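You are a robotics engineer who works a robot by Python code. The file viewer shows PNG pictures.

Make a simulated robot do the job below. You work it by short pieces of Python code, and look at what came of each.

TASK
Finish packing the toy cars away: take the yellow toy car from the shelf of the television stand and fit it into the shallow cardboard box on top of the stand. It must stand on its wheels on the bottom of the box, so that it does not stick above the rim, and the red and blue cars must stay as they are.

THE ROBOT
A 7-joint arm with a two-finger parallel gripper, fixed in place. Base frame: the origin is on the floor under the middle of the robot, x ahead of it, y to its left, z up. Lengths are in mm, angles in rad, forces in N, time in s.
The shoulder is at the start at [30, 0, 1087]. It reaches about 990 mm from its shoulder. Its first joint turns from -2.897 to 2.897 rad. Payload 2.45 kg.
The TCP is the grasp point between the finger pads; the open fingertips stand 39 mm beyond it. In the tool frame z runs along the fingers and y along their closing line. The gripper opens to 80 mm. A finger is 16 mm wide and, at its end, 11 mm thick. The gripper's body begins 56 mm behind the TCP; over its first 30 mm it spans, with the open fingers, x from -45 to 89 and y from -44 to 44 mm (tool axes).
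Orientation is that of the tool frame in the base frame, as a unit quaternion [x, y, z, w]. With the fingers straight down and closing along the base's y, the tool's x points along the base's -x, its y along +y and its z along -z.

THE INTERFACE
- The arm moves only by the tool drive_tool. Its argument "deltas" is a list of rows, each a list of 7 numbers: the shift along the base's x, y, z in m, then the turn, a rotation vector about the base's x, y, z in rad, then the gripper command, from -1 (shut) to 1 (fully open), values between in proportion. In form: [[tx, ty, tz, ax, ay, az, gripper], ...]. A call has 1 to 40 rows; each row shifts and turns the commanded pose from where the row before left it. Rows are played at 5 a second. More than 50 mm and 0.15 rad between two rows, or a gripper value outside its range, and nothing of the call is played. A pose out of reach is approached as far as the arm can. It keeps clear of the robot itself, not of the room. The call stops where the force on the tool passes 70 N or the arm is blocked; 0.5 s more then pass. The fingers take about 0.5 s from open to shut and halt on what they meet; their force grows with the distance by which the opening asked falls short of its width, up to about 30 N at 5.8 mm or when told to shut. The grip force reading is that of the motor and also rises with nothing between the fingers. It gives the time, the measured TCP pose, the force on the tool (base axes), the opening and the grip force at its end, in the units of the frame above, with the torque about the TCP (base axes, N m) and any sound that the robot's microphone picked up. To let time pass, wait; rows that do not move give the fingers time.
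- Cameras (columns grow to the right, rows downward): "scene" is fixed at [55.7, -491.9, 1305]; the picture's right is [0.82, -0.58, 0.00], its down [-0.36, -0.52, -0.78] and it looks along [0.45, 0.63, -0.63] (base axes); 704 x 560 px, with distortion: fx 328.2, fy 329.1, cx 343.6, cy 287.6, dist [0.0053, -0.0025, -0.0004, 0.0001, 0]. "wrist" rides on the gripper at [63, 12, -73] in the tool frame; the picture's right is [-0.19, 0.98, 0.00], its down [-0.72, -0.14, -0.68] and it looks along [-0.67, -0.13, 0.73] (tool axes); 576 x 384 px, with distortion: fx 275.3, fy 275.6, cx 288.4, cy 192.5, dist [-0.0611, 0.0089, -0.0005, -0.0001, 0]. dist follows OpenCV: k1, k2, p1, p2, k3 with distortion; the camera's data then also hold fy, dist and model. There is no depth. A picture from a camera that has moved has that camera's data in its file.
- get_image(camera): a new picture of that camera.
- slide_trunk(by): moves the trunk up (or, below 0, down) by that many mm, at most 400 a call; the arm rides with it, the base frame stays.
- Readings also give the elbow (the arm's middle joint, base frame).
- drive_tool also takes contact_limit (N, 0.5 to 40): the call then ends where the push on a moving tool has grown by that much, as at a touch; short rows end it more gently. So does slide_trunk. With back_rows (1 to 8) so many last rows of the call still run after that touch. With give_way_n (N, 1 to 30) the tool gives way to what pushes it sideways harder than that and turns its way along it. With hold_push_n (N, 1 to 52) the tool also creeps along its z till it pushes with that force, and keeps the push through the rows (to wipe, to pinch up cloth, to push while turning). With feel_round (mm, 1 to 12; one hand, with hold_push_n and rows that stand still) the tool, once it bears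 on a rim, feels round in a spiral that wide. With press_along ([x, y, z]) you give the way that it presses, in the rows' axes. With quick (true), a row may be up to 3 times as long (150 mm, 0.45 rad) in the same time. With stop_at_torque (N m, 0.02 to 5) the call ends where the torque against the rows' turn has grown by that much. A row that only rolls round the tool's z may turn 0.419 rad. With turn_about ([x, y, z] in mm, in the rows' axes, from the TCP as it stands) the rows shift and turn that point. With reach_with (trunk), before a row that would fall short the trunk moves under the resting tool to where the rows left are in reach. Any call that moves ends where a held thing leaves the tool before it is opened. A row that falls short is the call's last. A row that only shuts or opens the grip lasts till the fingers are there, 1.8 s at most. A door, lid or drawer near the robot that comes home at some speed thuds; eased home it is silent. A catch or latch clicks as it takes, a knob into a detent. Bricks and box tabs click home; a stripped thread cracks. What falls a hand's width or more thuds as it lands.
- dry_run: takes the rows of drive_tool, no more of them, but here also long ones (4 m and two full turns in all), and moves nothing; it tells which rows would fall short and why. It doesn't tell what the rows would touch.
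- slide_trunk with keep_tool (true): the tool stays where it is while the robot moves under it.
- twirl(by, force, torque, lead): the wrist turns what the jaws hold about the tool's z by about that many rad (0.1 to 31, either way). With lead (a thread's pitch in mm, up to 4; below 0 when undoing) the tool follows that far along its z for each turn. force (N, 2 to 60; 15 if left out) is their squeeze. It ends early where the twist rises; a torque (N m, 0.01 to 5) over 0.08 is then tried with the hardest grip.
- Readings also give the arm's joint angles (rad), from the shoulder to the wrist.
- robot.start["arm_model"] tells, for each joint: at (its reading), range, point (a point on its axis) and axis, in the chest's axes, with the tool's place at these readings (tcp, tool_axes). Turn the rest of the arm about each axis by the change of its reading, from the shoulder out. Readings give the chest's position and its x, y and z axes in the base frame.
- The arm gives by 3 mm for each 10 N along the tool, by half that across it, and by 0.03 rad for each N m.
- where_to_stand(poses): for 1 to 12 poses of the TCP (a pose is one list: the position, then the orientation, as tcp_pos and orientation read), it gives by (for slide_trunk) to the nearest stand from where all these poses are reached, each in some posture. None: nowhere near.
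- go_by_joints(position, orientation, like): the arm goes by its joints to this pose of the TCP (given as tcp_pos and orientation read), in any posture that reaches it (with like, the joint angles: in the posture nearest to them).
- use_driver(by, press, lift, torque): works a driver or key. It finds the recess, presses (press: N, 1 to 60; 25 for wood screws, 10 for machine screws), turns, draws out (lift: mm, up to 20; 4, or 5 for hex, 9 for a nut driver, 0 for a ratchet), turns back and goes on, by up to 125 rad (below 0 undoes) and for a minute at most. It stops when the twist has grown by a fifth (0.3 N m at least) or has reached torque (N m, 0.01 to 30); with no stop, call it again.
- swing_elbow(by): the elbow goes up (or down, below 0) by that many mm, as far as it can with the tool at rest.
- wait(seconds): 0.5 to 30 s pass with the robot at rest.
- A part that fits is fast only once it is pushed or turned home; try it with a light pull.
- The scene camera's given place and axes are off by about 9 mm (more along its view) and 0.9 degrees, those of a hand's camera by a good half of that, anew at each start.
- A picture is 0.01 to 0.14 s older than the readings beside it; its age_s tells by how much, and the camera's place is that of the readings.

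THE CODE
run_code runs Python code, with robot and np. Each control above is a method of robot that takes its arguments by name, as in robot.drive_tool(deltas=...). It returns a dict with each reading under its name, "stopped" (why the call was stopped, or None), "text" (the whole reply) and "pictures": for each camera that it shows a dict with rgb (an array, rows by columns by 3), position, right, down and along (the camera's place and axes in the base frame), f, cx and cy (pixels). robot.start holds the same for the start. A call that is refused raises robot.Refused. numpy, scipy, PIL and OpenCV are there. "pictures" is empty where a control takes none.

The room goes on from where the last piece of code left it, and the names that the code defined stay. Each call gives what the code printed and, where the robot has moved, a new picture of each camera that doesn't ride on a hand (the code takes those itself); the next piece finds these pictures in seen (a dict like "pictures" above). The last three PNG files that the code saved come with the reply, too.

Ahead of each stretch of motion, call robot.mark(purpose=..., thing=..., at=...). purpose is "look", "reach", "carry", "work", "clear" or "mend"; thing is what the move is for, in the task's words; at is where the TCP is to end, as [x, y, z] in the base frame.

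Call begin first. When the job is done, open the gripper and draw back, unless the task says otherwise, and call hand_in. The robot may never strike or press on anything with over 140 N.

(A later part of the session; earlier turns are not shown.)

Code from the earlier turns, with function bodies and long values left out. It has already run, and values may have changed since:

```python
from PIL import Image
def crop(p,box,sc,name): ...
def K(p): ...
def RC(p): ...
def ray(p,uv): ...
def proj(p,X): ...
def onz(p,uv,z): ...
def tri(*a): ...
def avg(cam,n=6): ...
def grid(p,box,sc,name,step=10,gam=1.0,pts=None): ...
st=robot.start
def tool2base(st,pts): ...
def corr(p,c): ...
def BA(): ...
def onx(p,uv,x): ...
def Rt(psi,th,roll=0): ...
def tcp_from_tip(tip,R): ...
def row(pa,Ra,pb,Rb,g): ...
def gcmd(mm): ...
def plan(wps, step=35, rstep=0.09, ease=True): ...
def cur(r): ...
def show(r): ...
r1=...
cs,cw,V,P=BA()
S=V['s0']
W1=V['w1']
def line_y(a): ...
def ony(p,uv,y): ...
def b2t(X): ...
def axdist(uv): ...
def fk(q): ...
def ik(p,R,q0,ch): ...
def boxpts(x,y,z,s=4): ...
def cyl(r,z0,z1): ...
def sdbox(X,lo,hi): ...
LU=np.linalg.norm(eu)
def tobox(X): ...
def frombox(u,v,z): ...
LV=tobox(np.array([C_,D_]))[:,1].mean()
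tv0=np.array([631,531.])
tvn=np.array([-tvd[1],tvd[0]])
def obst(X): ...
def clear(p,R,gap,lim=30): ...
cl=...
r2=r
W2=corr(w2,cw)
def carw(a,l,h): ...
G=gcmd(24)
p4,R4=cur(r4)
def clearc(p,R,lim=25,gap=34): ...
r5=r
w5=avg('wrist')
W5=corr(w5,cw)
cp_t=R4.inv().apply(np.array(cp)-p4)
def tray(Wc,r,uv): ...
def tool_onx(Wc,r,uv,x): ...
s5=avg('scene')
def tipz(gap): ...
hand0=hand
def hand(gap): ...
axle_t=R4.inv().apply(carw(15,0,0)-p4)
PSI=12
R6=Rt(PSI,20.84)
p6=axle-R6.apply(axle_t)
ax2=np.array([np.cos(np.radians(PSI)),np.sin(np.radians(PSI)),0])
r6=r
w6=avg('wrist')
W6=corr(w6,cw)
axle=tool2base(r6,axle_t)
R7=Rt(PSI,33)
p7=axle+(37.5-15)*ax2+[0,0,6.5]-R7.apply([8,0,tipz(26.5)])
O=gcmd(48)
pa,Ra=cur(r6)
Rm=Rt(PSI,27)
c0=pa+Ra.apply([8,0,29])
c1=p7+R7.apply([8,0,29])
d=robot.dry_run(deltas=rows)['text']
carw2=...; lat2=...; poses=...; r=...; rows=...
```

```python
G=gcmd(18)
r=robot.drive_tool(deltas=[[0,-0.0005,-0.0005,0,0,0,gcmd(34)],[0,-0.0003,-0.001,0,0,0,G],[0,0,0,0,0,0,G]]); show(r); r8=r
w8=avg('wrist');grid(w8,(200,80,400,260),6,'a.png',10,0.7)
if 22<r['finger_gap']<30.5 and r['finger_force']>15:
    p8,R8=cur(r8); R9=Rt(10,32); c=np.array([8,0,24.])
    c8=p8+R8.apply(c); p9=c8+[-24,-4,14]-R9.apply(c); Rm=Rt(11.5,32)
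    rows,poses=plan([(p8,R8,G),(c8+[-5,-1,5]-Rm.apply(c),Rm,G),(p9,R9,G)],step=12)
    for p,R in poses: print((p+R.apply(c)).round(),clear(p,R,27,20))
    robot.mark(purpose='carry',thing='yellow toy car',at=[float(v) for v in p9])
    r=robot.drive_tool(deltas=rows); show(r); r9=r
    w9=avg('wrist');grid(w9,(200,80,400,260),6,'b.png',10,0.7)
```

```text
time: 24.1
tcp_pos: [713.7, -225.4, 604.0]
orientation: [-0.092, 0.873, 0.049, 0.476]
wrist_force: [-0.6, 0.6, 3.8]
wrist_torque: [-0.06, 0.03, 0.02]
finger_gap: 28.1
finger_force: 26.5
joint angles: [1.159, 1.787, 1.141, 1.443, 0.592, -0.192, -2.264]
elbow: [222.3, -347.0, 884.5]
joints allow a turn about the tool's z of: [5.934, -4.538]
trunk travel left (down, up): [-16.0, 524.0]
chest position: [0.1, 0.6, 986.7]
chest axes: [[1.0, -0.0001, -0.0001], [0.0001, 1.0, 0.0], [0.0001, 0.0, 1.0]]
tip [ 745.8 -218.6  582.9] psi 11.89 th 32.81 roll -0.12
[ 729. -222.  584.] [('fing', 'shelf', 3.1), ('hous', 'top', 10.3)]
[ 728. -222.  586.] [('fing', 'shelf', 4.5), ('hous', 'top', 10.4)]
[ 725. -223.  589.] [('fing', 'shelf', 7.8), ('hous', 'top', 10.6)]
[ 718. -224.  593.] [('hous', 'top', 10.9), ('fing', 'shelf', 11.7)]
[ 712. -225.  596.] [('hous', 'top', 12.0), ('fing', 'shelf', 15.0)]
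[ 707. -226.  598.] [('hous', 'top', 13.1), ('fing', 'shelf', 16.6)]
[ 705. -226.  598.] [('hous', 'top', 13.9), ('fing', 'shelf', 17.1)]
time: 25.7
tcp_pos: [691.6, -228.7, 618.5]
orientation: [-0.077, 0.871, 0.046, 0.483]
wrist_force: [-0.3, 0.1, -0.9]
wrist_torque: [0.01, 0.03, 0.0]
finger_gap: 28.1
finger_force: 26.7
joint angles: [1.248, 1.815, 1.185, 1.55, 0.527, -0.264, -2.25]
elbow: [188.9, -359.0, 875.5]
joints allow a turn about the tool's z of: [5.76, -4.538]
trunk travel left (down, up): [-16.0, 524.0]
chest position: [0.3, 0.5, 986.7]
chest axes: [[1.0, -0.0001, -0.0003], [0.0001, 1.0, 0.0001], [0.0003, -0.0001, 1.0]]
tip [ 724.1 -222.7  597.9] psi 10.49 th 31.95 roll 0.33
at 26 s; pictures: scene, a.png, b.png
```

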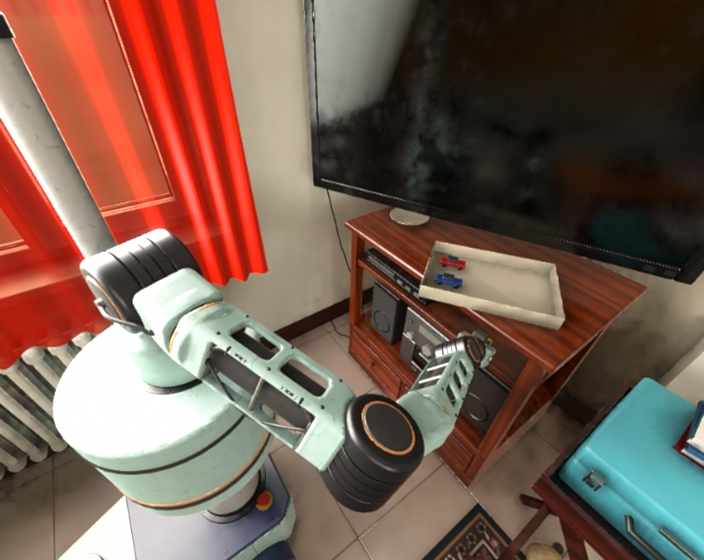

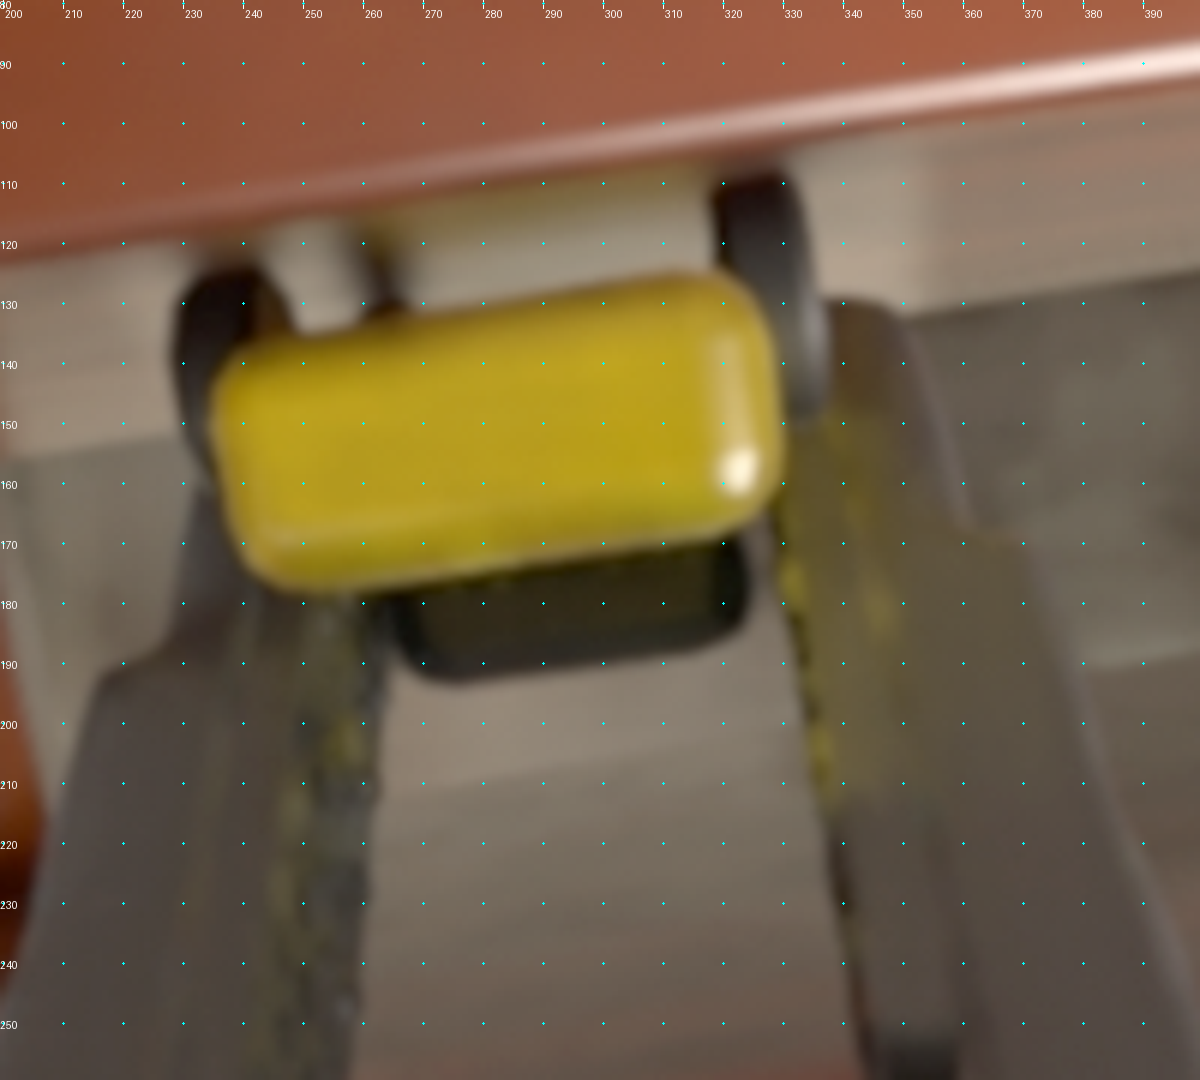

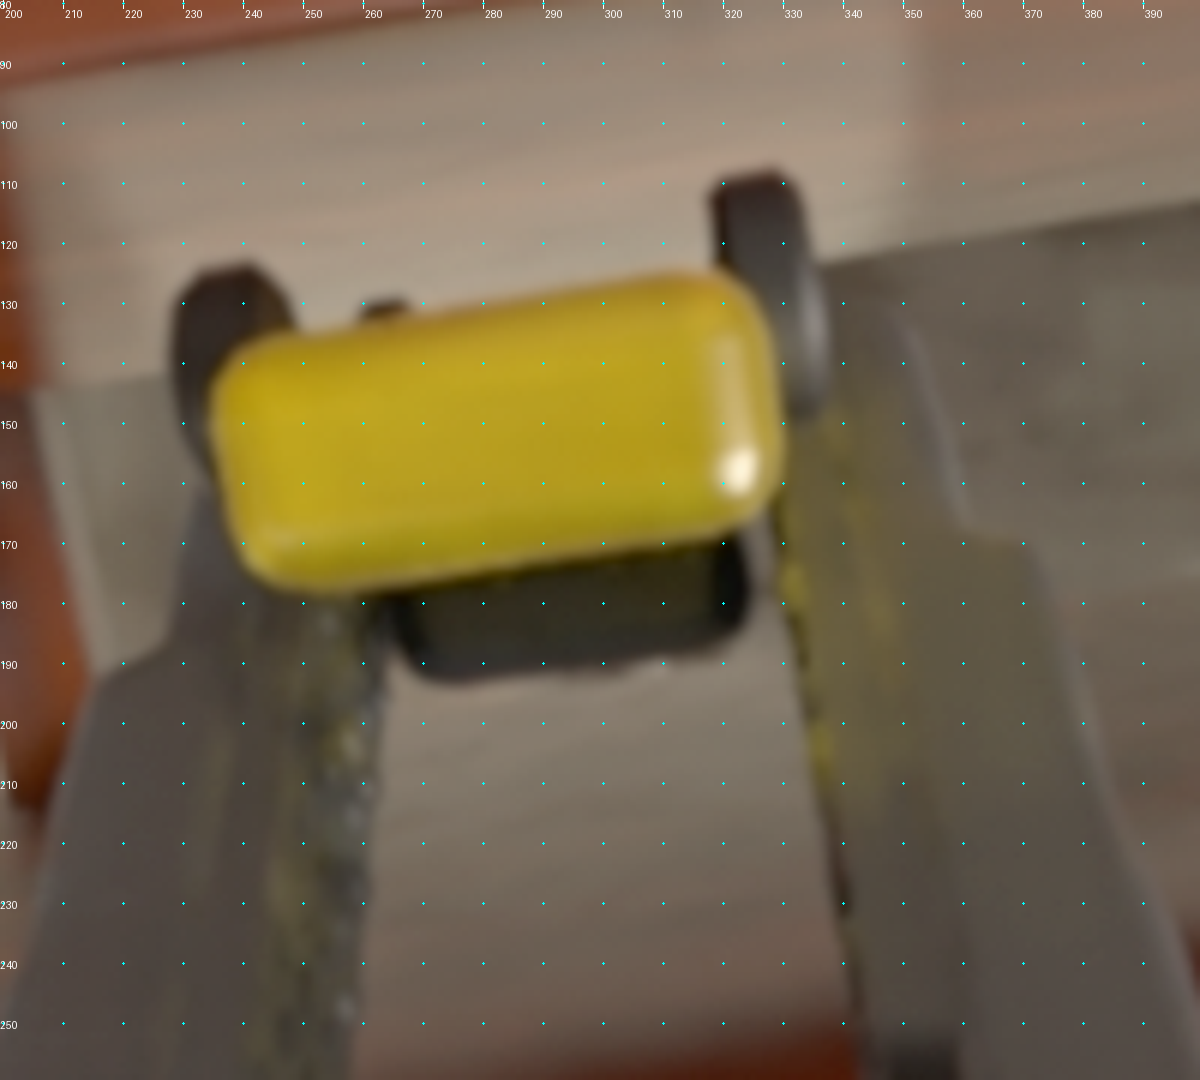

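```python
axle[2]=579.5
car_t=R8.inv().apply(carw2(0,0,0)+(cl*[1,1.15,1])@np.array([ax2,lat2,[0,0,1]])-p8)
mid_t=R8.inv().apply(carw2(36,0,0)-p8); rear_t=R8.inv().apply(carw2(57,0,0)-p8); front_t=R8.inv().apply(carw2(15,0,0)-p8)
H=hand(46);H['car']=car_t
allp=np.concatenate([v[::3] if k not in('cam',) else v for k,v in H.items()])
bests=[]
for psi in range(-20,13,4):
    R=Rt(psi,38);Q=R.apply(allp-mid_t);best=(-99,)
    for u in range(220,290,5):
        for v in range(130,200,5):
            o=obst(Q+frombox(u,v,733)); m=min(o[k].min() for k in('wall','cars','tv'))
            if m>best[0]: best=(round(float(m),1),psi,u,v)
    print(best);bests.append(best)
_,psi,u,v=max(bests)
Rb=Rt(psi,38); pb=frombox(u,v,733)-Rb.apply(mid_t); print(pb,clearc(pb,Rb,40,46))
wps=[(*cur(r9),G),(np.array([610,-235,630.]),Rt(7,32),G),(np.array([572,-238,700.]),Rt(3,34),G),(np.array([600,-232,805.]),Rt(0,36),G),(np.array([700,-215,835.]),Rt(psi/2,38),G),(pb+[-22,-2,72],Rb,G),(pb+[0,0,45],Rb,G)]
rows,poses=plan(wps,step=26)
for p,R in poses: print(p.round(),clearc(p,R,36,28))
print(len(rows),robot.dry_run(deltas=rows+[[0,0,-0.048,0,0,0,G]])['text'])
```

```text
(29.4, -20, 260, 165)
(31.3, -16, 260, 160)
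(33.5, -12, 260, 155)
(36.6, -8, 255, 150)
(36.6, -4, 255, 150)
(34.7, 0, 245, 155)
(31.2, 4, 230, 155)
(29.1, 8, 265, 160)
(28.1, 12, 220, 160)
[ 846.76141702 -196.13488281  758.60161788] [('car', 'floor', -1.0), ('car', 'top', 2.0), ('fing', 'floor', 2.6), ('fing', 'top', 5.6), ('cam', 'floor', 10.3), ('cam', 'top', 13.3), ('cam', 'wall', 36.6), ('fing', 'wall', 38.2), ('car', 'wall', 39.7)]
[ 692. -229.  618.] [('hous', 'top', 12.0), ('car', 'shelf', 12.6), ('fing', 'shelf', 17.6)]
[ 684. -229.  619.] [('car', 'shelf', 13.2), ('hous', 'top', 16.0), ('fing', 'shelf', 17.6)]
[ 667. -231.  619.] [('car', 'shelf', 13.9), ('fing', 'shelf', 18.4), ('hous', 'top', 24.9)]
[ 643. -232.  622.] [('car', 'shelf', 18.1), ('fing', 'shelf', 33.4)]
[ 621. -234.  627.] [('car', 'shelf', 31.5)]
[ 603. -236.  634.] []
[ 587. -237.  654.] []
[ 575. -238.  681.] []
[ 572. -238.  706.] []
[ 575. -237.  733.] []
[ 581. -236.  761.] []
[ 589. -234.  786.] []
[ 599. -232.  804.] []
[ 614. -229.  815.] [('car', 'wall', 33.5)]
[ 637. -225.  824.] [('car', 'wall', 32.8)]
[ 665. -221.  831.] []
[ 692. -216.  835.] []
[ 718. -212.  835.] []
[ 744. -208.  835.] []
[ 771. -205.  834.] []
[ 796. -201.  833.] []
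[ 819. -199.  831.] []
[ 835. -197.  823.] []
[ 843. -196.  809.] [('car', 'tv', 34.3)]
[ 847. -196.  804.] [('car', 'tv', 33.6)]
24 every row is in reach
at 26 s; pictures: scene
```

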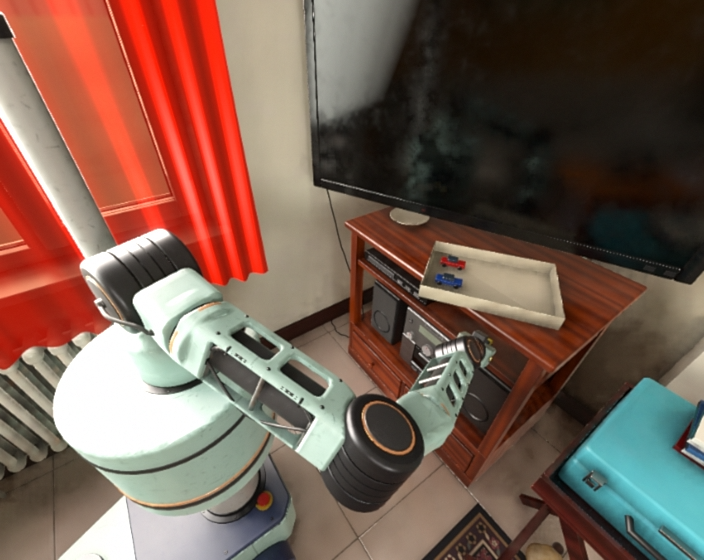

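```python
tvp=np.array([onz(S,uv,819) for uv in [(450,220.5),(580,256.5),(660,276)]]);print(tvp.round(),((tvp[:,:2]-tv0)@tvn).round())
assert ((tvp[:,:2]-tv0)@tvn).min()>-15
robot.mark(purpose='carry',thing='yellow toy car',at=[float(v) for v in pb])
r=robot.drive_tool(deltas=rows); show(r); r10=r
w10=avg('wrist');s10=avg('scene');W10=corr(w10,cw)
bp=[frombox(LU,LV,z) for z in (732,766)]+[frombox(LU-60,LV,z) for z in (732,766)]+[frombox(LU,LV-80,z) for z in (732,766)]
grid(w10,(0,0,576,384),2,'a.png',40,0.8,pts=proj(W10,bp)); grid(s10,(400,200,600,380),6,'b.png',20,0.8)
```

```text
[[ 834.   59.  819.]
 [ 965. -264.  819.]
 [1041. -416.  819.]] [ 5.  1. 12.]
time: 31.4
tcp_pos: [845.8, -195.7, 802.3]
orientation: [0.032, 0.899, -0.016, 0.436]
wrist_force: [0.1, -0.9, -0.4]
wrist_torque: [0.02, -0.01, -0.01]
finger_gap: 28.1
finger_force: 26.7
joint angles: [0.848, 1.52, 1.337, 1.229, 1.075, -0.602, -2.328]
elbow: [328.7, -275.9, 1000.6]
joints allow a turn about the tool's z of: [5.76, -5.411]
trunk travel left (down, up): [-16.0, 524.0]
chest position: [1.2, -0.3, 987.6]
chest axes: [[1.0, -0.0001, -0.0004], [0.0001, 1.0, 0.0001], [0.0004, -0.0001, 1.0]]
tip [ 876.3 -197.9  778.2] psi -4.14 th 38.25 roll -0.05
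at 31 s; pictures: scene, a.png, b.png
```

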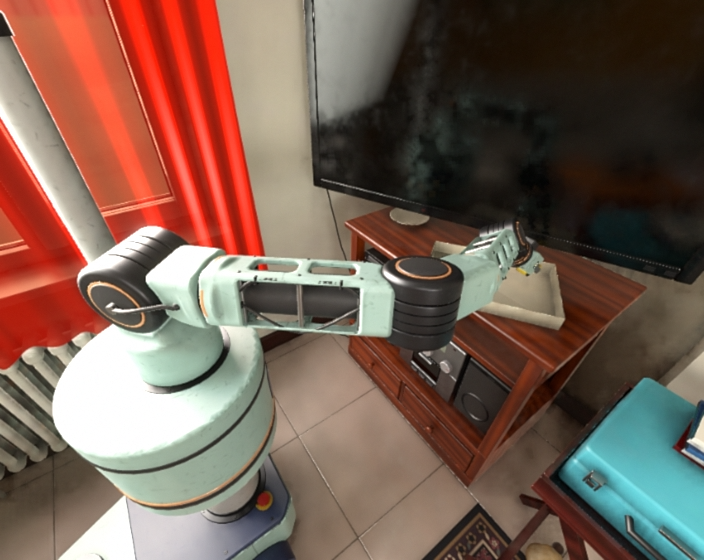

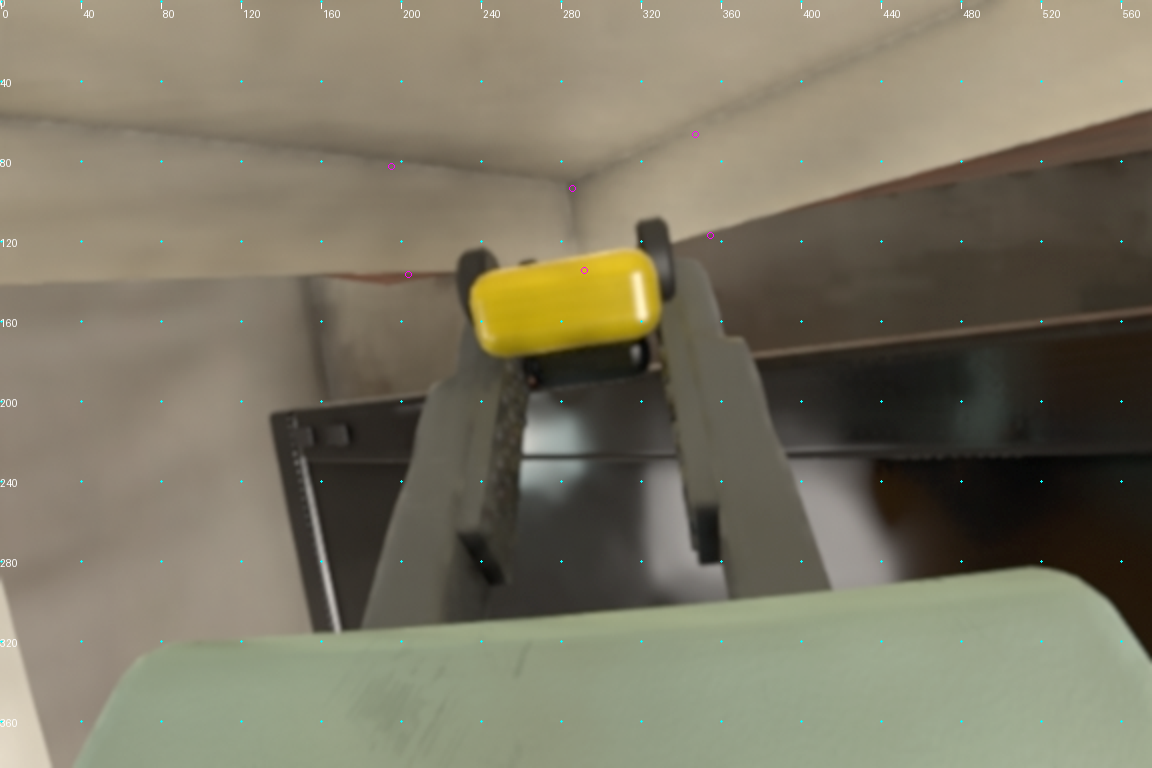

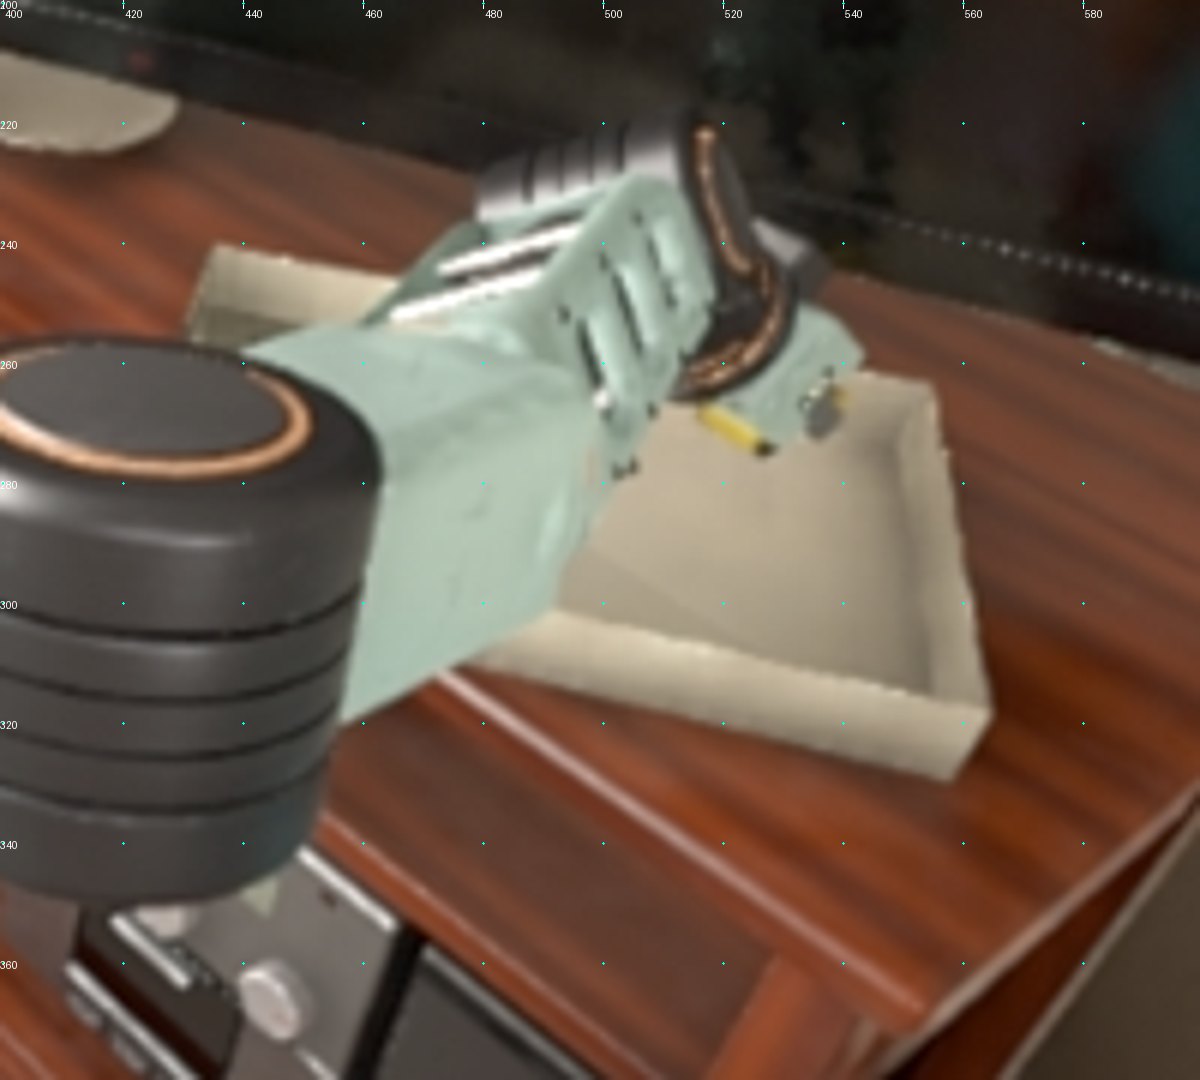

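```python
pa,Ra=cur(r10); Rb=Rt(-4,37)
pm=np.array([pa[0],pa[1],762.])
rows,_=plan([(pa,Ra,G),(pm,Rb,G)],step=5,ease=False)
rows+=[[0,0,-0.0012,0,0,0,G]]*9
r=robot.drive_tool(deltas=rows,contact_limit=3); show(r); r11=r
print(r['stopped'],tool2base(r,rear_t),tool2base(r,front_t),clearc(*cur(r),20,46))
w11=avg('wrist')
grid(w11,(0,0,576,384),2,'a.png',40,0.8);grid(w11,(200,80,400,260),6,'b.png',10,0.8)
```

```text
time: 34.9
tcp_pos: [845.3, -196.5, 760.3]
orientation: [0.03, 0.893, -0.018, 0.449]
wrist_force: [-0.5, -0.4, 1.2]
wrist_torque: [0.01, -0.01, -0.02]
finger_gap: 28.1
finger_force: 26.4
joint angles: [0.845, 1.588, 1.314, 1.22, 0.935, -0.553, -2.241]
elbow: [328.7, -277.3, 972.6]
joints allow a turn about the tool's z of: [5.76, -5.236]
trunk travel left (down, up): [-17.0, 523.0]
chest position: [1.0, -0.2, 987.4]
chest axes: [[1.0, -0.0001, -0.0002], [0.0001, 1.0, 0.0001], [0.0002, -0.0001, 1.0]]
stopped in row 15: the force on the tool changed by as much as was asked; the commanded pose now lies on the row's line, as far along as the tool got
tip [ 876.5 -198.8  737. ] psi -4.22 th 36.6 roll -0.3
stopped in row 15: the force on the tool changed by as much as was asked; the commanded pose now lies on the row's line, as far along as the tool got [ 877.88310343 -198.03361292  733.58145953] [ 836.07650925 -195.12033017  736.36021223] [('car', 'floor', 1.5), ('car', 'top', 4.5), ('fing', 'floor', 4.6), ('fing', 'top', 7.6), ('cam', 'floor', 8.8), ('cam', 'top', 11.8)]
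at 35 s; pictures: scene, a.png, b.png
```

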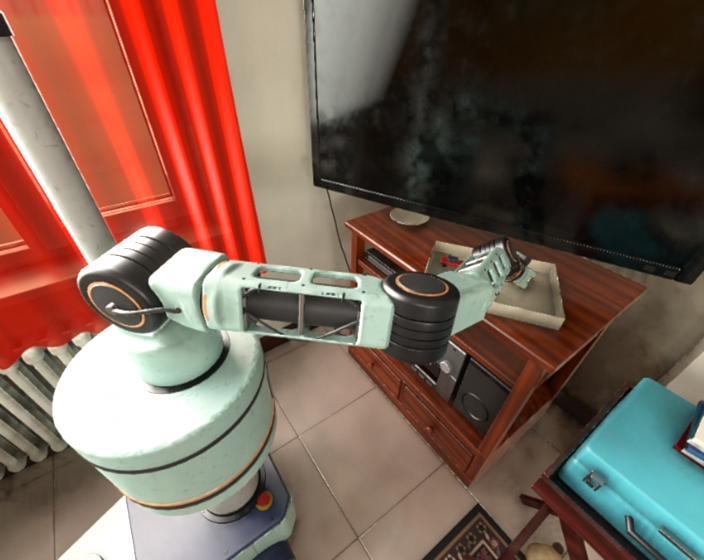

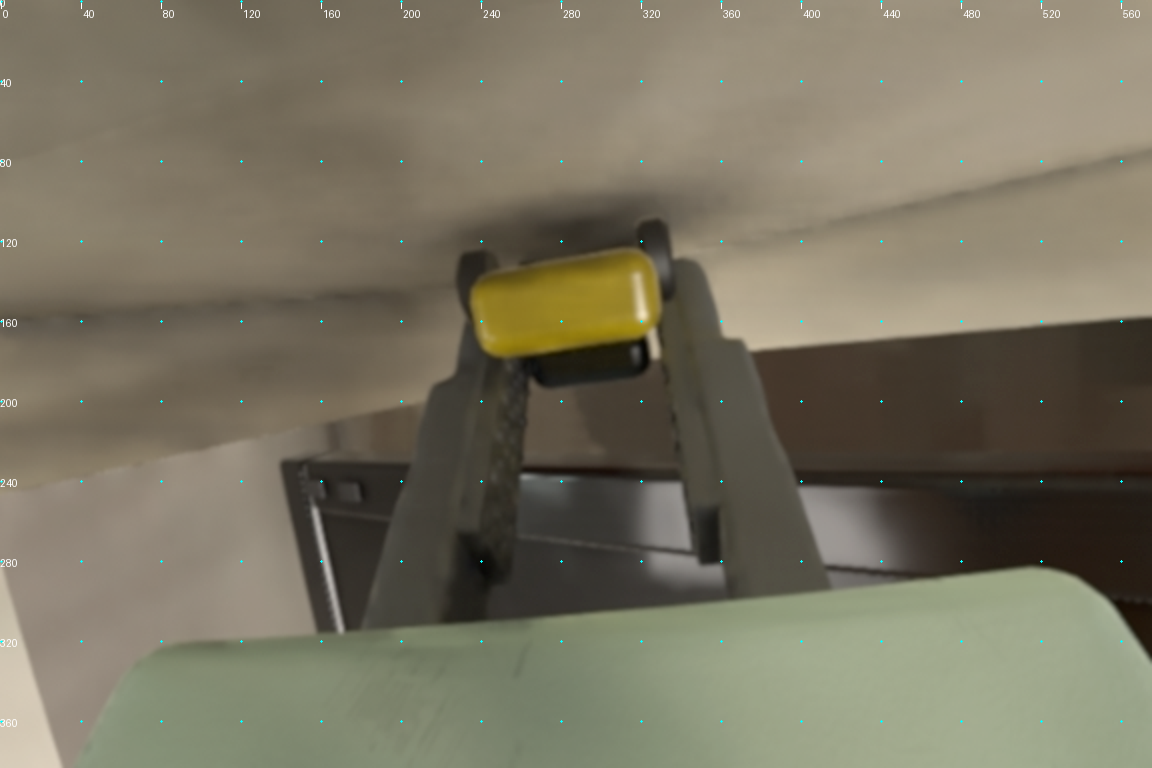

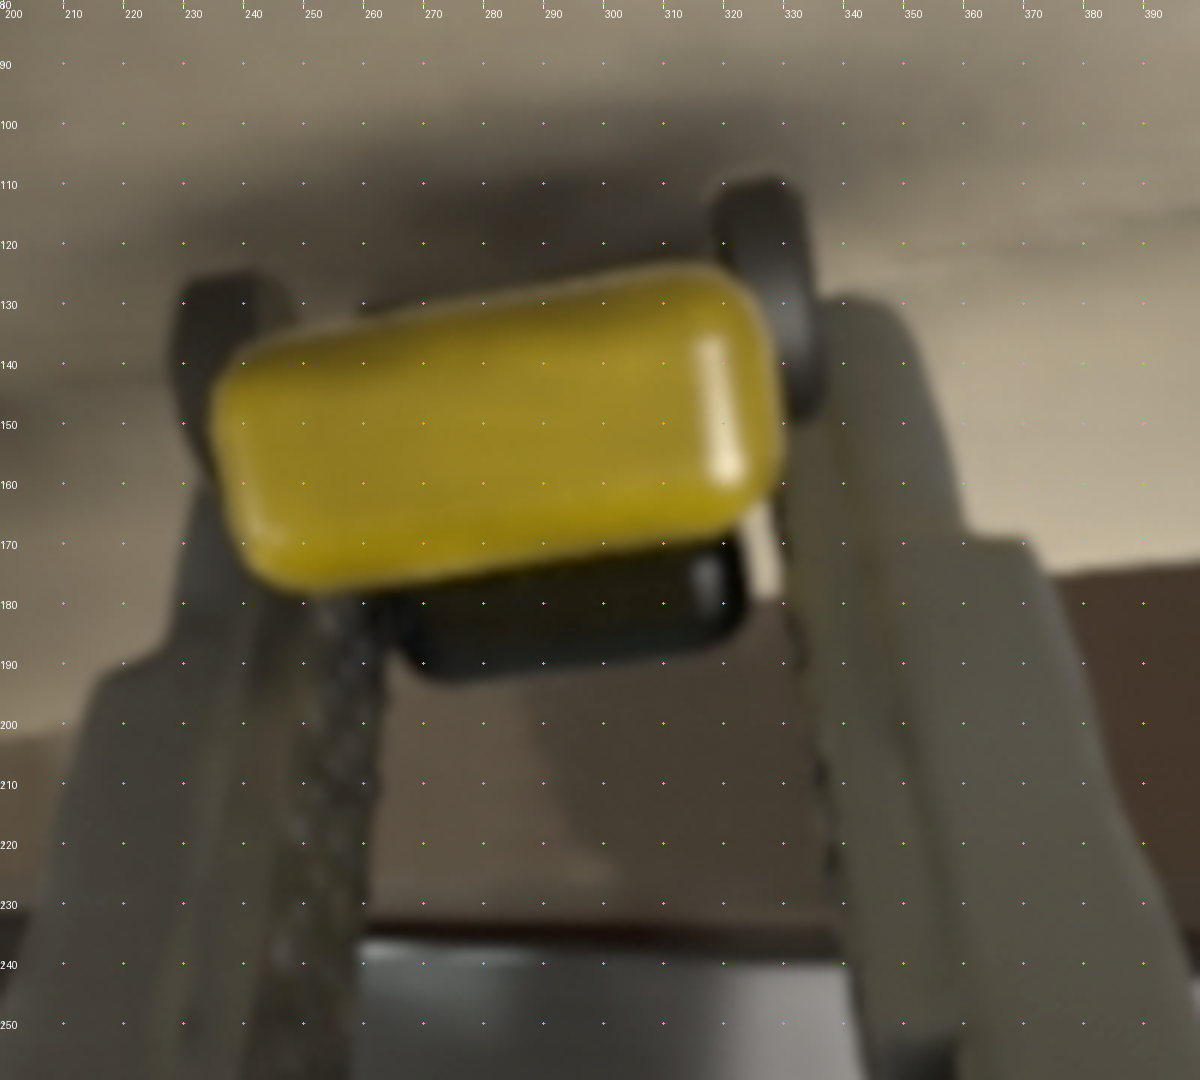

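```python
O=gcmd(44)
pa,Ra=cur(r11); pe=np.array([640,-130,900.]); Re=Rt(-4,70)
rows,poses=plan([(pa,Ra,O),(pa+[-8,0,42],Rt(-4,39),O),(pa+[-70,12,100],Rt(-4,50),gcmd(66)),(pe,Re,1)],step=26)
for p,R in poses: print(p.round(),clear(p,R,60,30))
robot.mark(purpose='clear',thing='yellow toy car',at=[float(v) for v in pe])
r=robot.drive_tool(deltas=[[0,0,0,0,0,0,O]]); print(r['finger_gap'],r['wrist_force'],r['stopped'])
if r['finger_gap']>40:
    r=robot.drive_tool(deltas=rows)
show(r); r12=r
w12=avg('wrist');s12=avg('scene')
im=Image.fromarray(w12['rgb']).rotate(180).resize((1152,768),Image.BICUBIC);im.save('a.png')
grid(s12,(400,220,600,380),6,'b.png',20,0.8,pts=[(419.6,284.4),(564.8,318),(555,263.5),(435.5,240.3),(435,278),(462,278.5),(440,261),(465,260.5)])
```

```text
[ 845. -196.  760.] [('fing', 'floor', 2.2), ('fing', 'top', 5.2), ('cam', 'floor', 8.8), ('cam', 'top', 11.8)]
[ 845. -196.  766.] [('fing', 'floor', 8.3), ('fing', 'top', 11.3), ('cam', 'floor', 15.7), ('cam', 'top', 18.7)]
[ 843. -196.  781.] [('fing', 'floor', 22.6), ('fing', 'top', 25.6)]
[ 838. -196.  801.] []
[ 826. -195.  821.] []
[ 808. -192.  839.] []
[ 786. -187.  854.] []
[ 766. -182.  865.] []
[ 746. -176.  874.] []
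[ 725. -168.  883.] []
[ 703. -160.  890.] []
[ 681. -150.  896.] []
[ 659. -140.  899.] []
[ 646. -133.  900.] []
[ 640. -130.  900.] []
43.5 [0.2, -0.2, 0.3] None
time: 39.0
tcp_pos: [637.7, -131.1, 901.2]
orientation: [0.035, 0.984, -0.006, 0.175]
wrist_force: [0.2, 0.1, 0.8]
wrist_torque: [0.01, 0.0, 0.0]
finger_gap: 78.7
finger_force: 0.0
joint angles: [1.077, 1.182, 1.47, 1.749, 1.696, -1.147, -2.375]
elbow: [242.6, -311.8, 1139.1]
joints allow a turn about the tool's z of: [5.934, -0.524]
trunk travel left (down, up): [-17.0, 523.0]
chest position: [1.1, -0.3, 988.1]
chest axes: [[1.0, -0.0001, -0.0003], [0.0001, 1.0, 0.0001], [0.0003, -0.0001, 1.0]]
tip [ 651.1 -132.   864.6] psi -4.0 th 69.83 roll 0.03
at 39 s; pictures: scene, a.png, b.png
```

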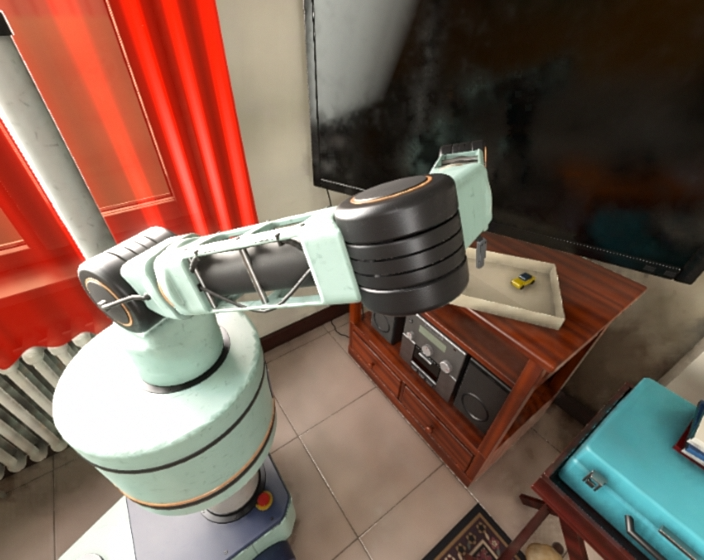

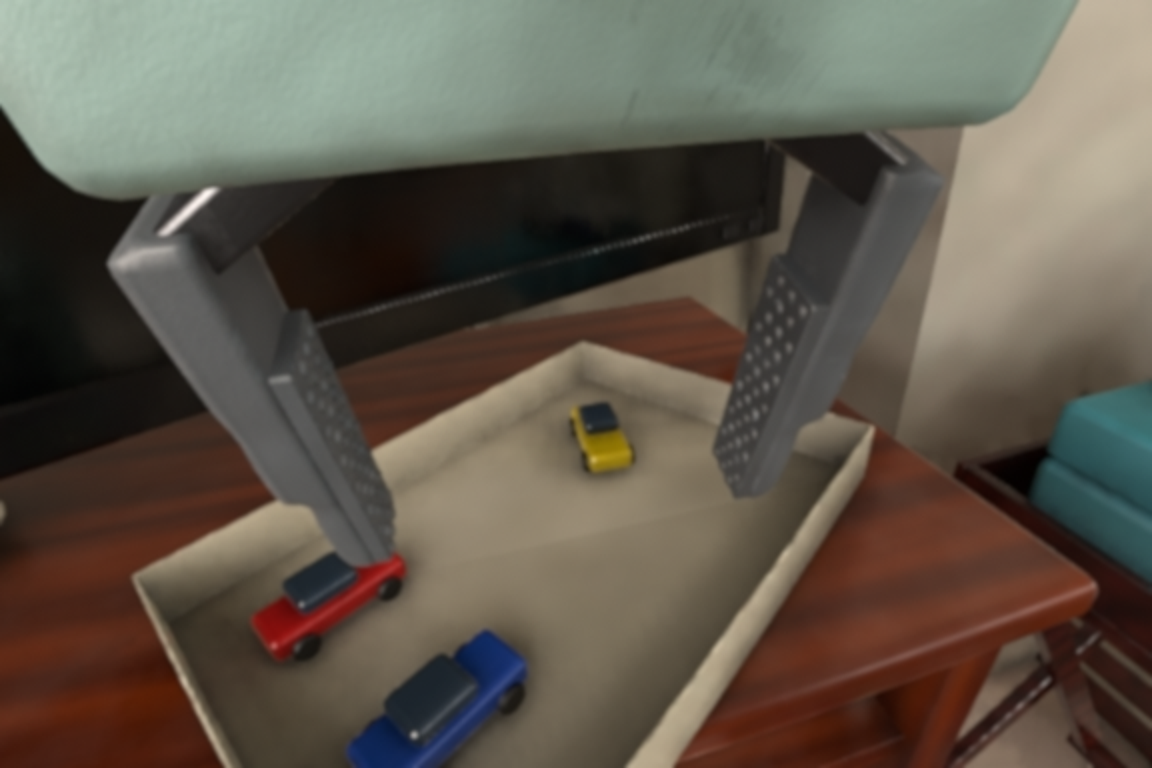

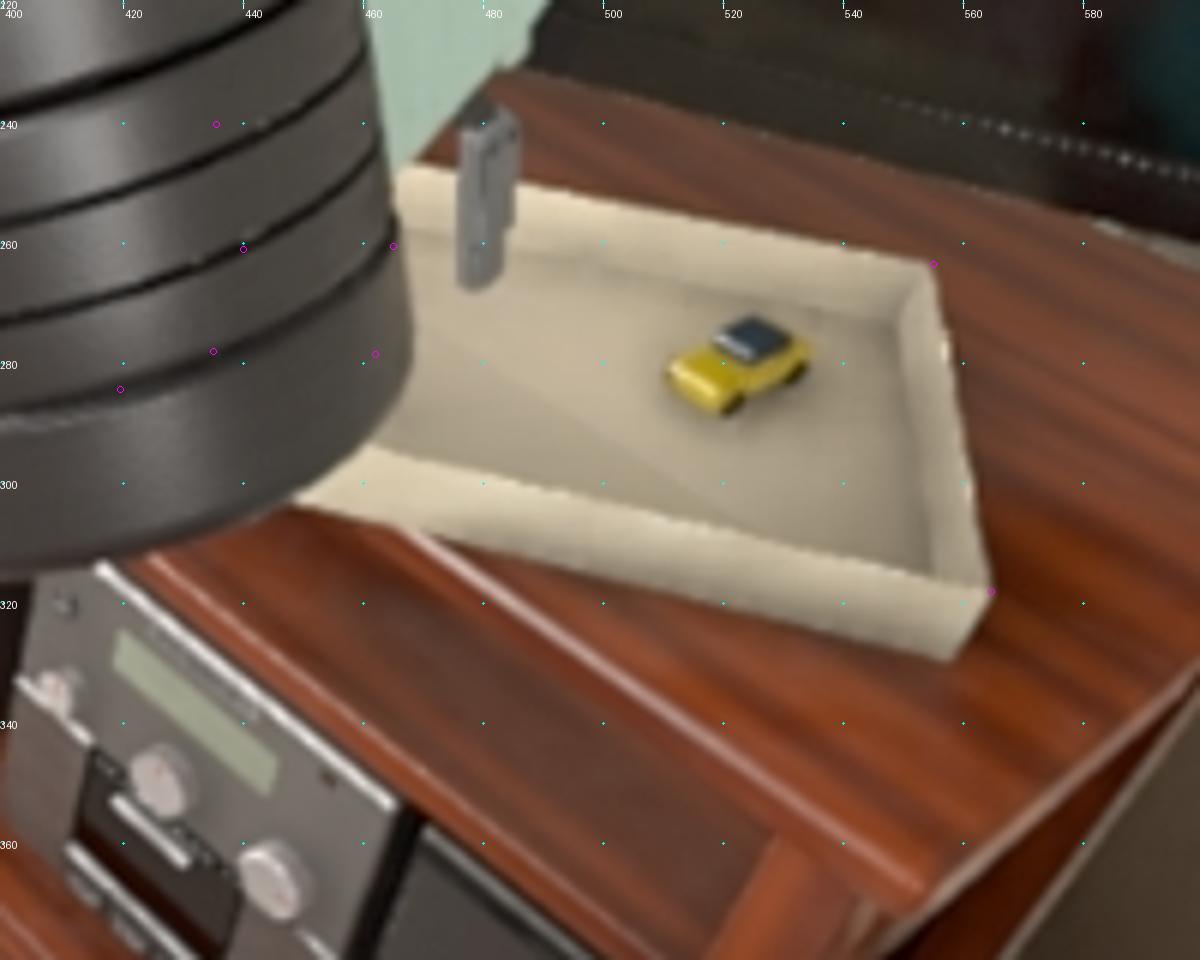

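```python
W12=corr(w12,cw)
un=lambda x,y:(575.5-x/2,383.5-y/2)
print('roof',tri((S,(526,275)),(W12,un(597,413))),'rim',tri((S,(555,263.5)),(W12,un(584,342))))
print('blue roof then/now',onz(S,(448.7,275),755).round(),onz(W12,un(431,693),755).round())
print('red roof then/now',onz(S,(452.7,257.3),755).round(),onz(W12,un(320,579),755).round())
```

```text
roof (array([ 863.8, -198.1,  759.4]), [0.8, 0.8]) rim (array([ 968.2, -218. ,  767.3]), [0.6, 0.6])
blue roof then/now [697. -75. 755.] [691. -81. 755.]
red roof then/now [772. -24. 755.] [766. -30. 755.]
at 39 s; pictures: none, as the robot has not moved
```

Request:
hand_in()

```text
Handed in.
```

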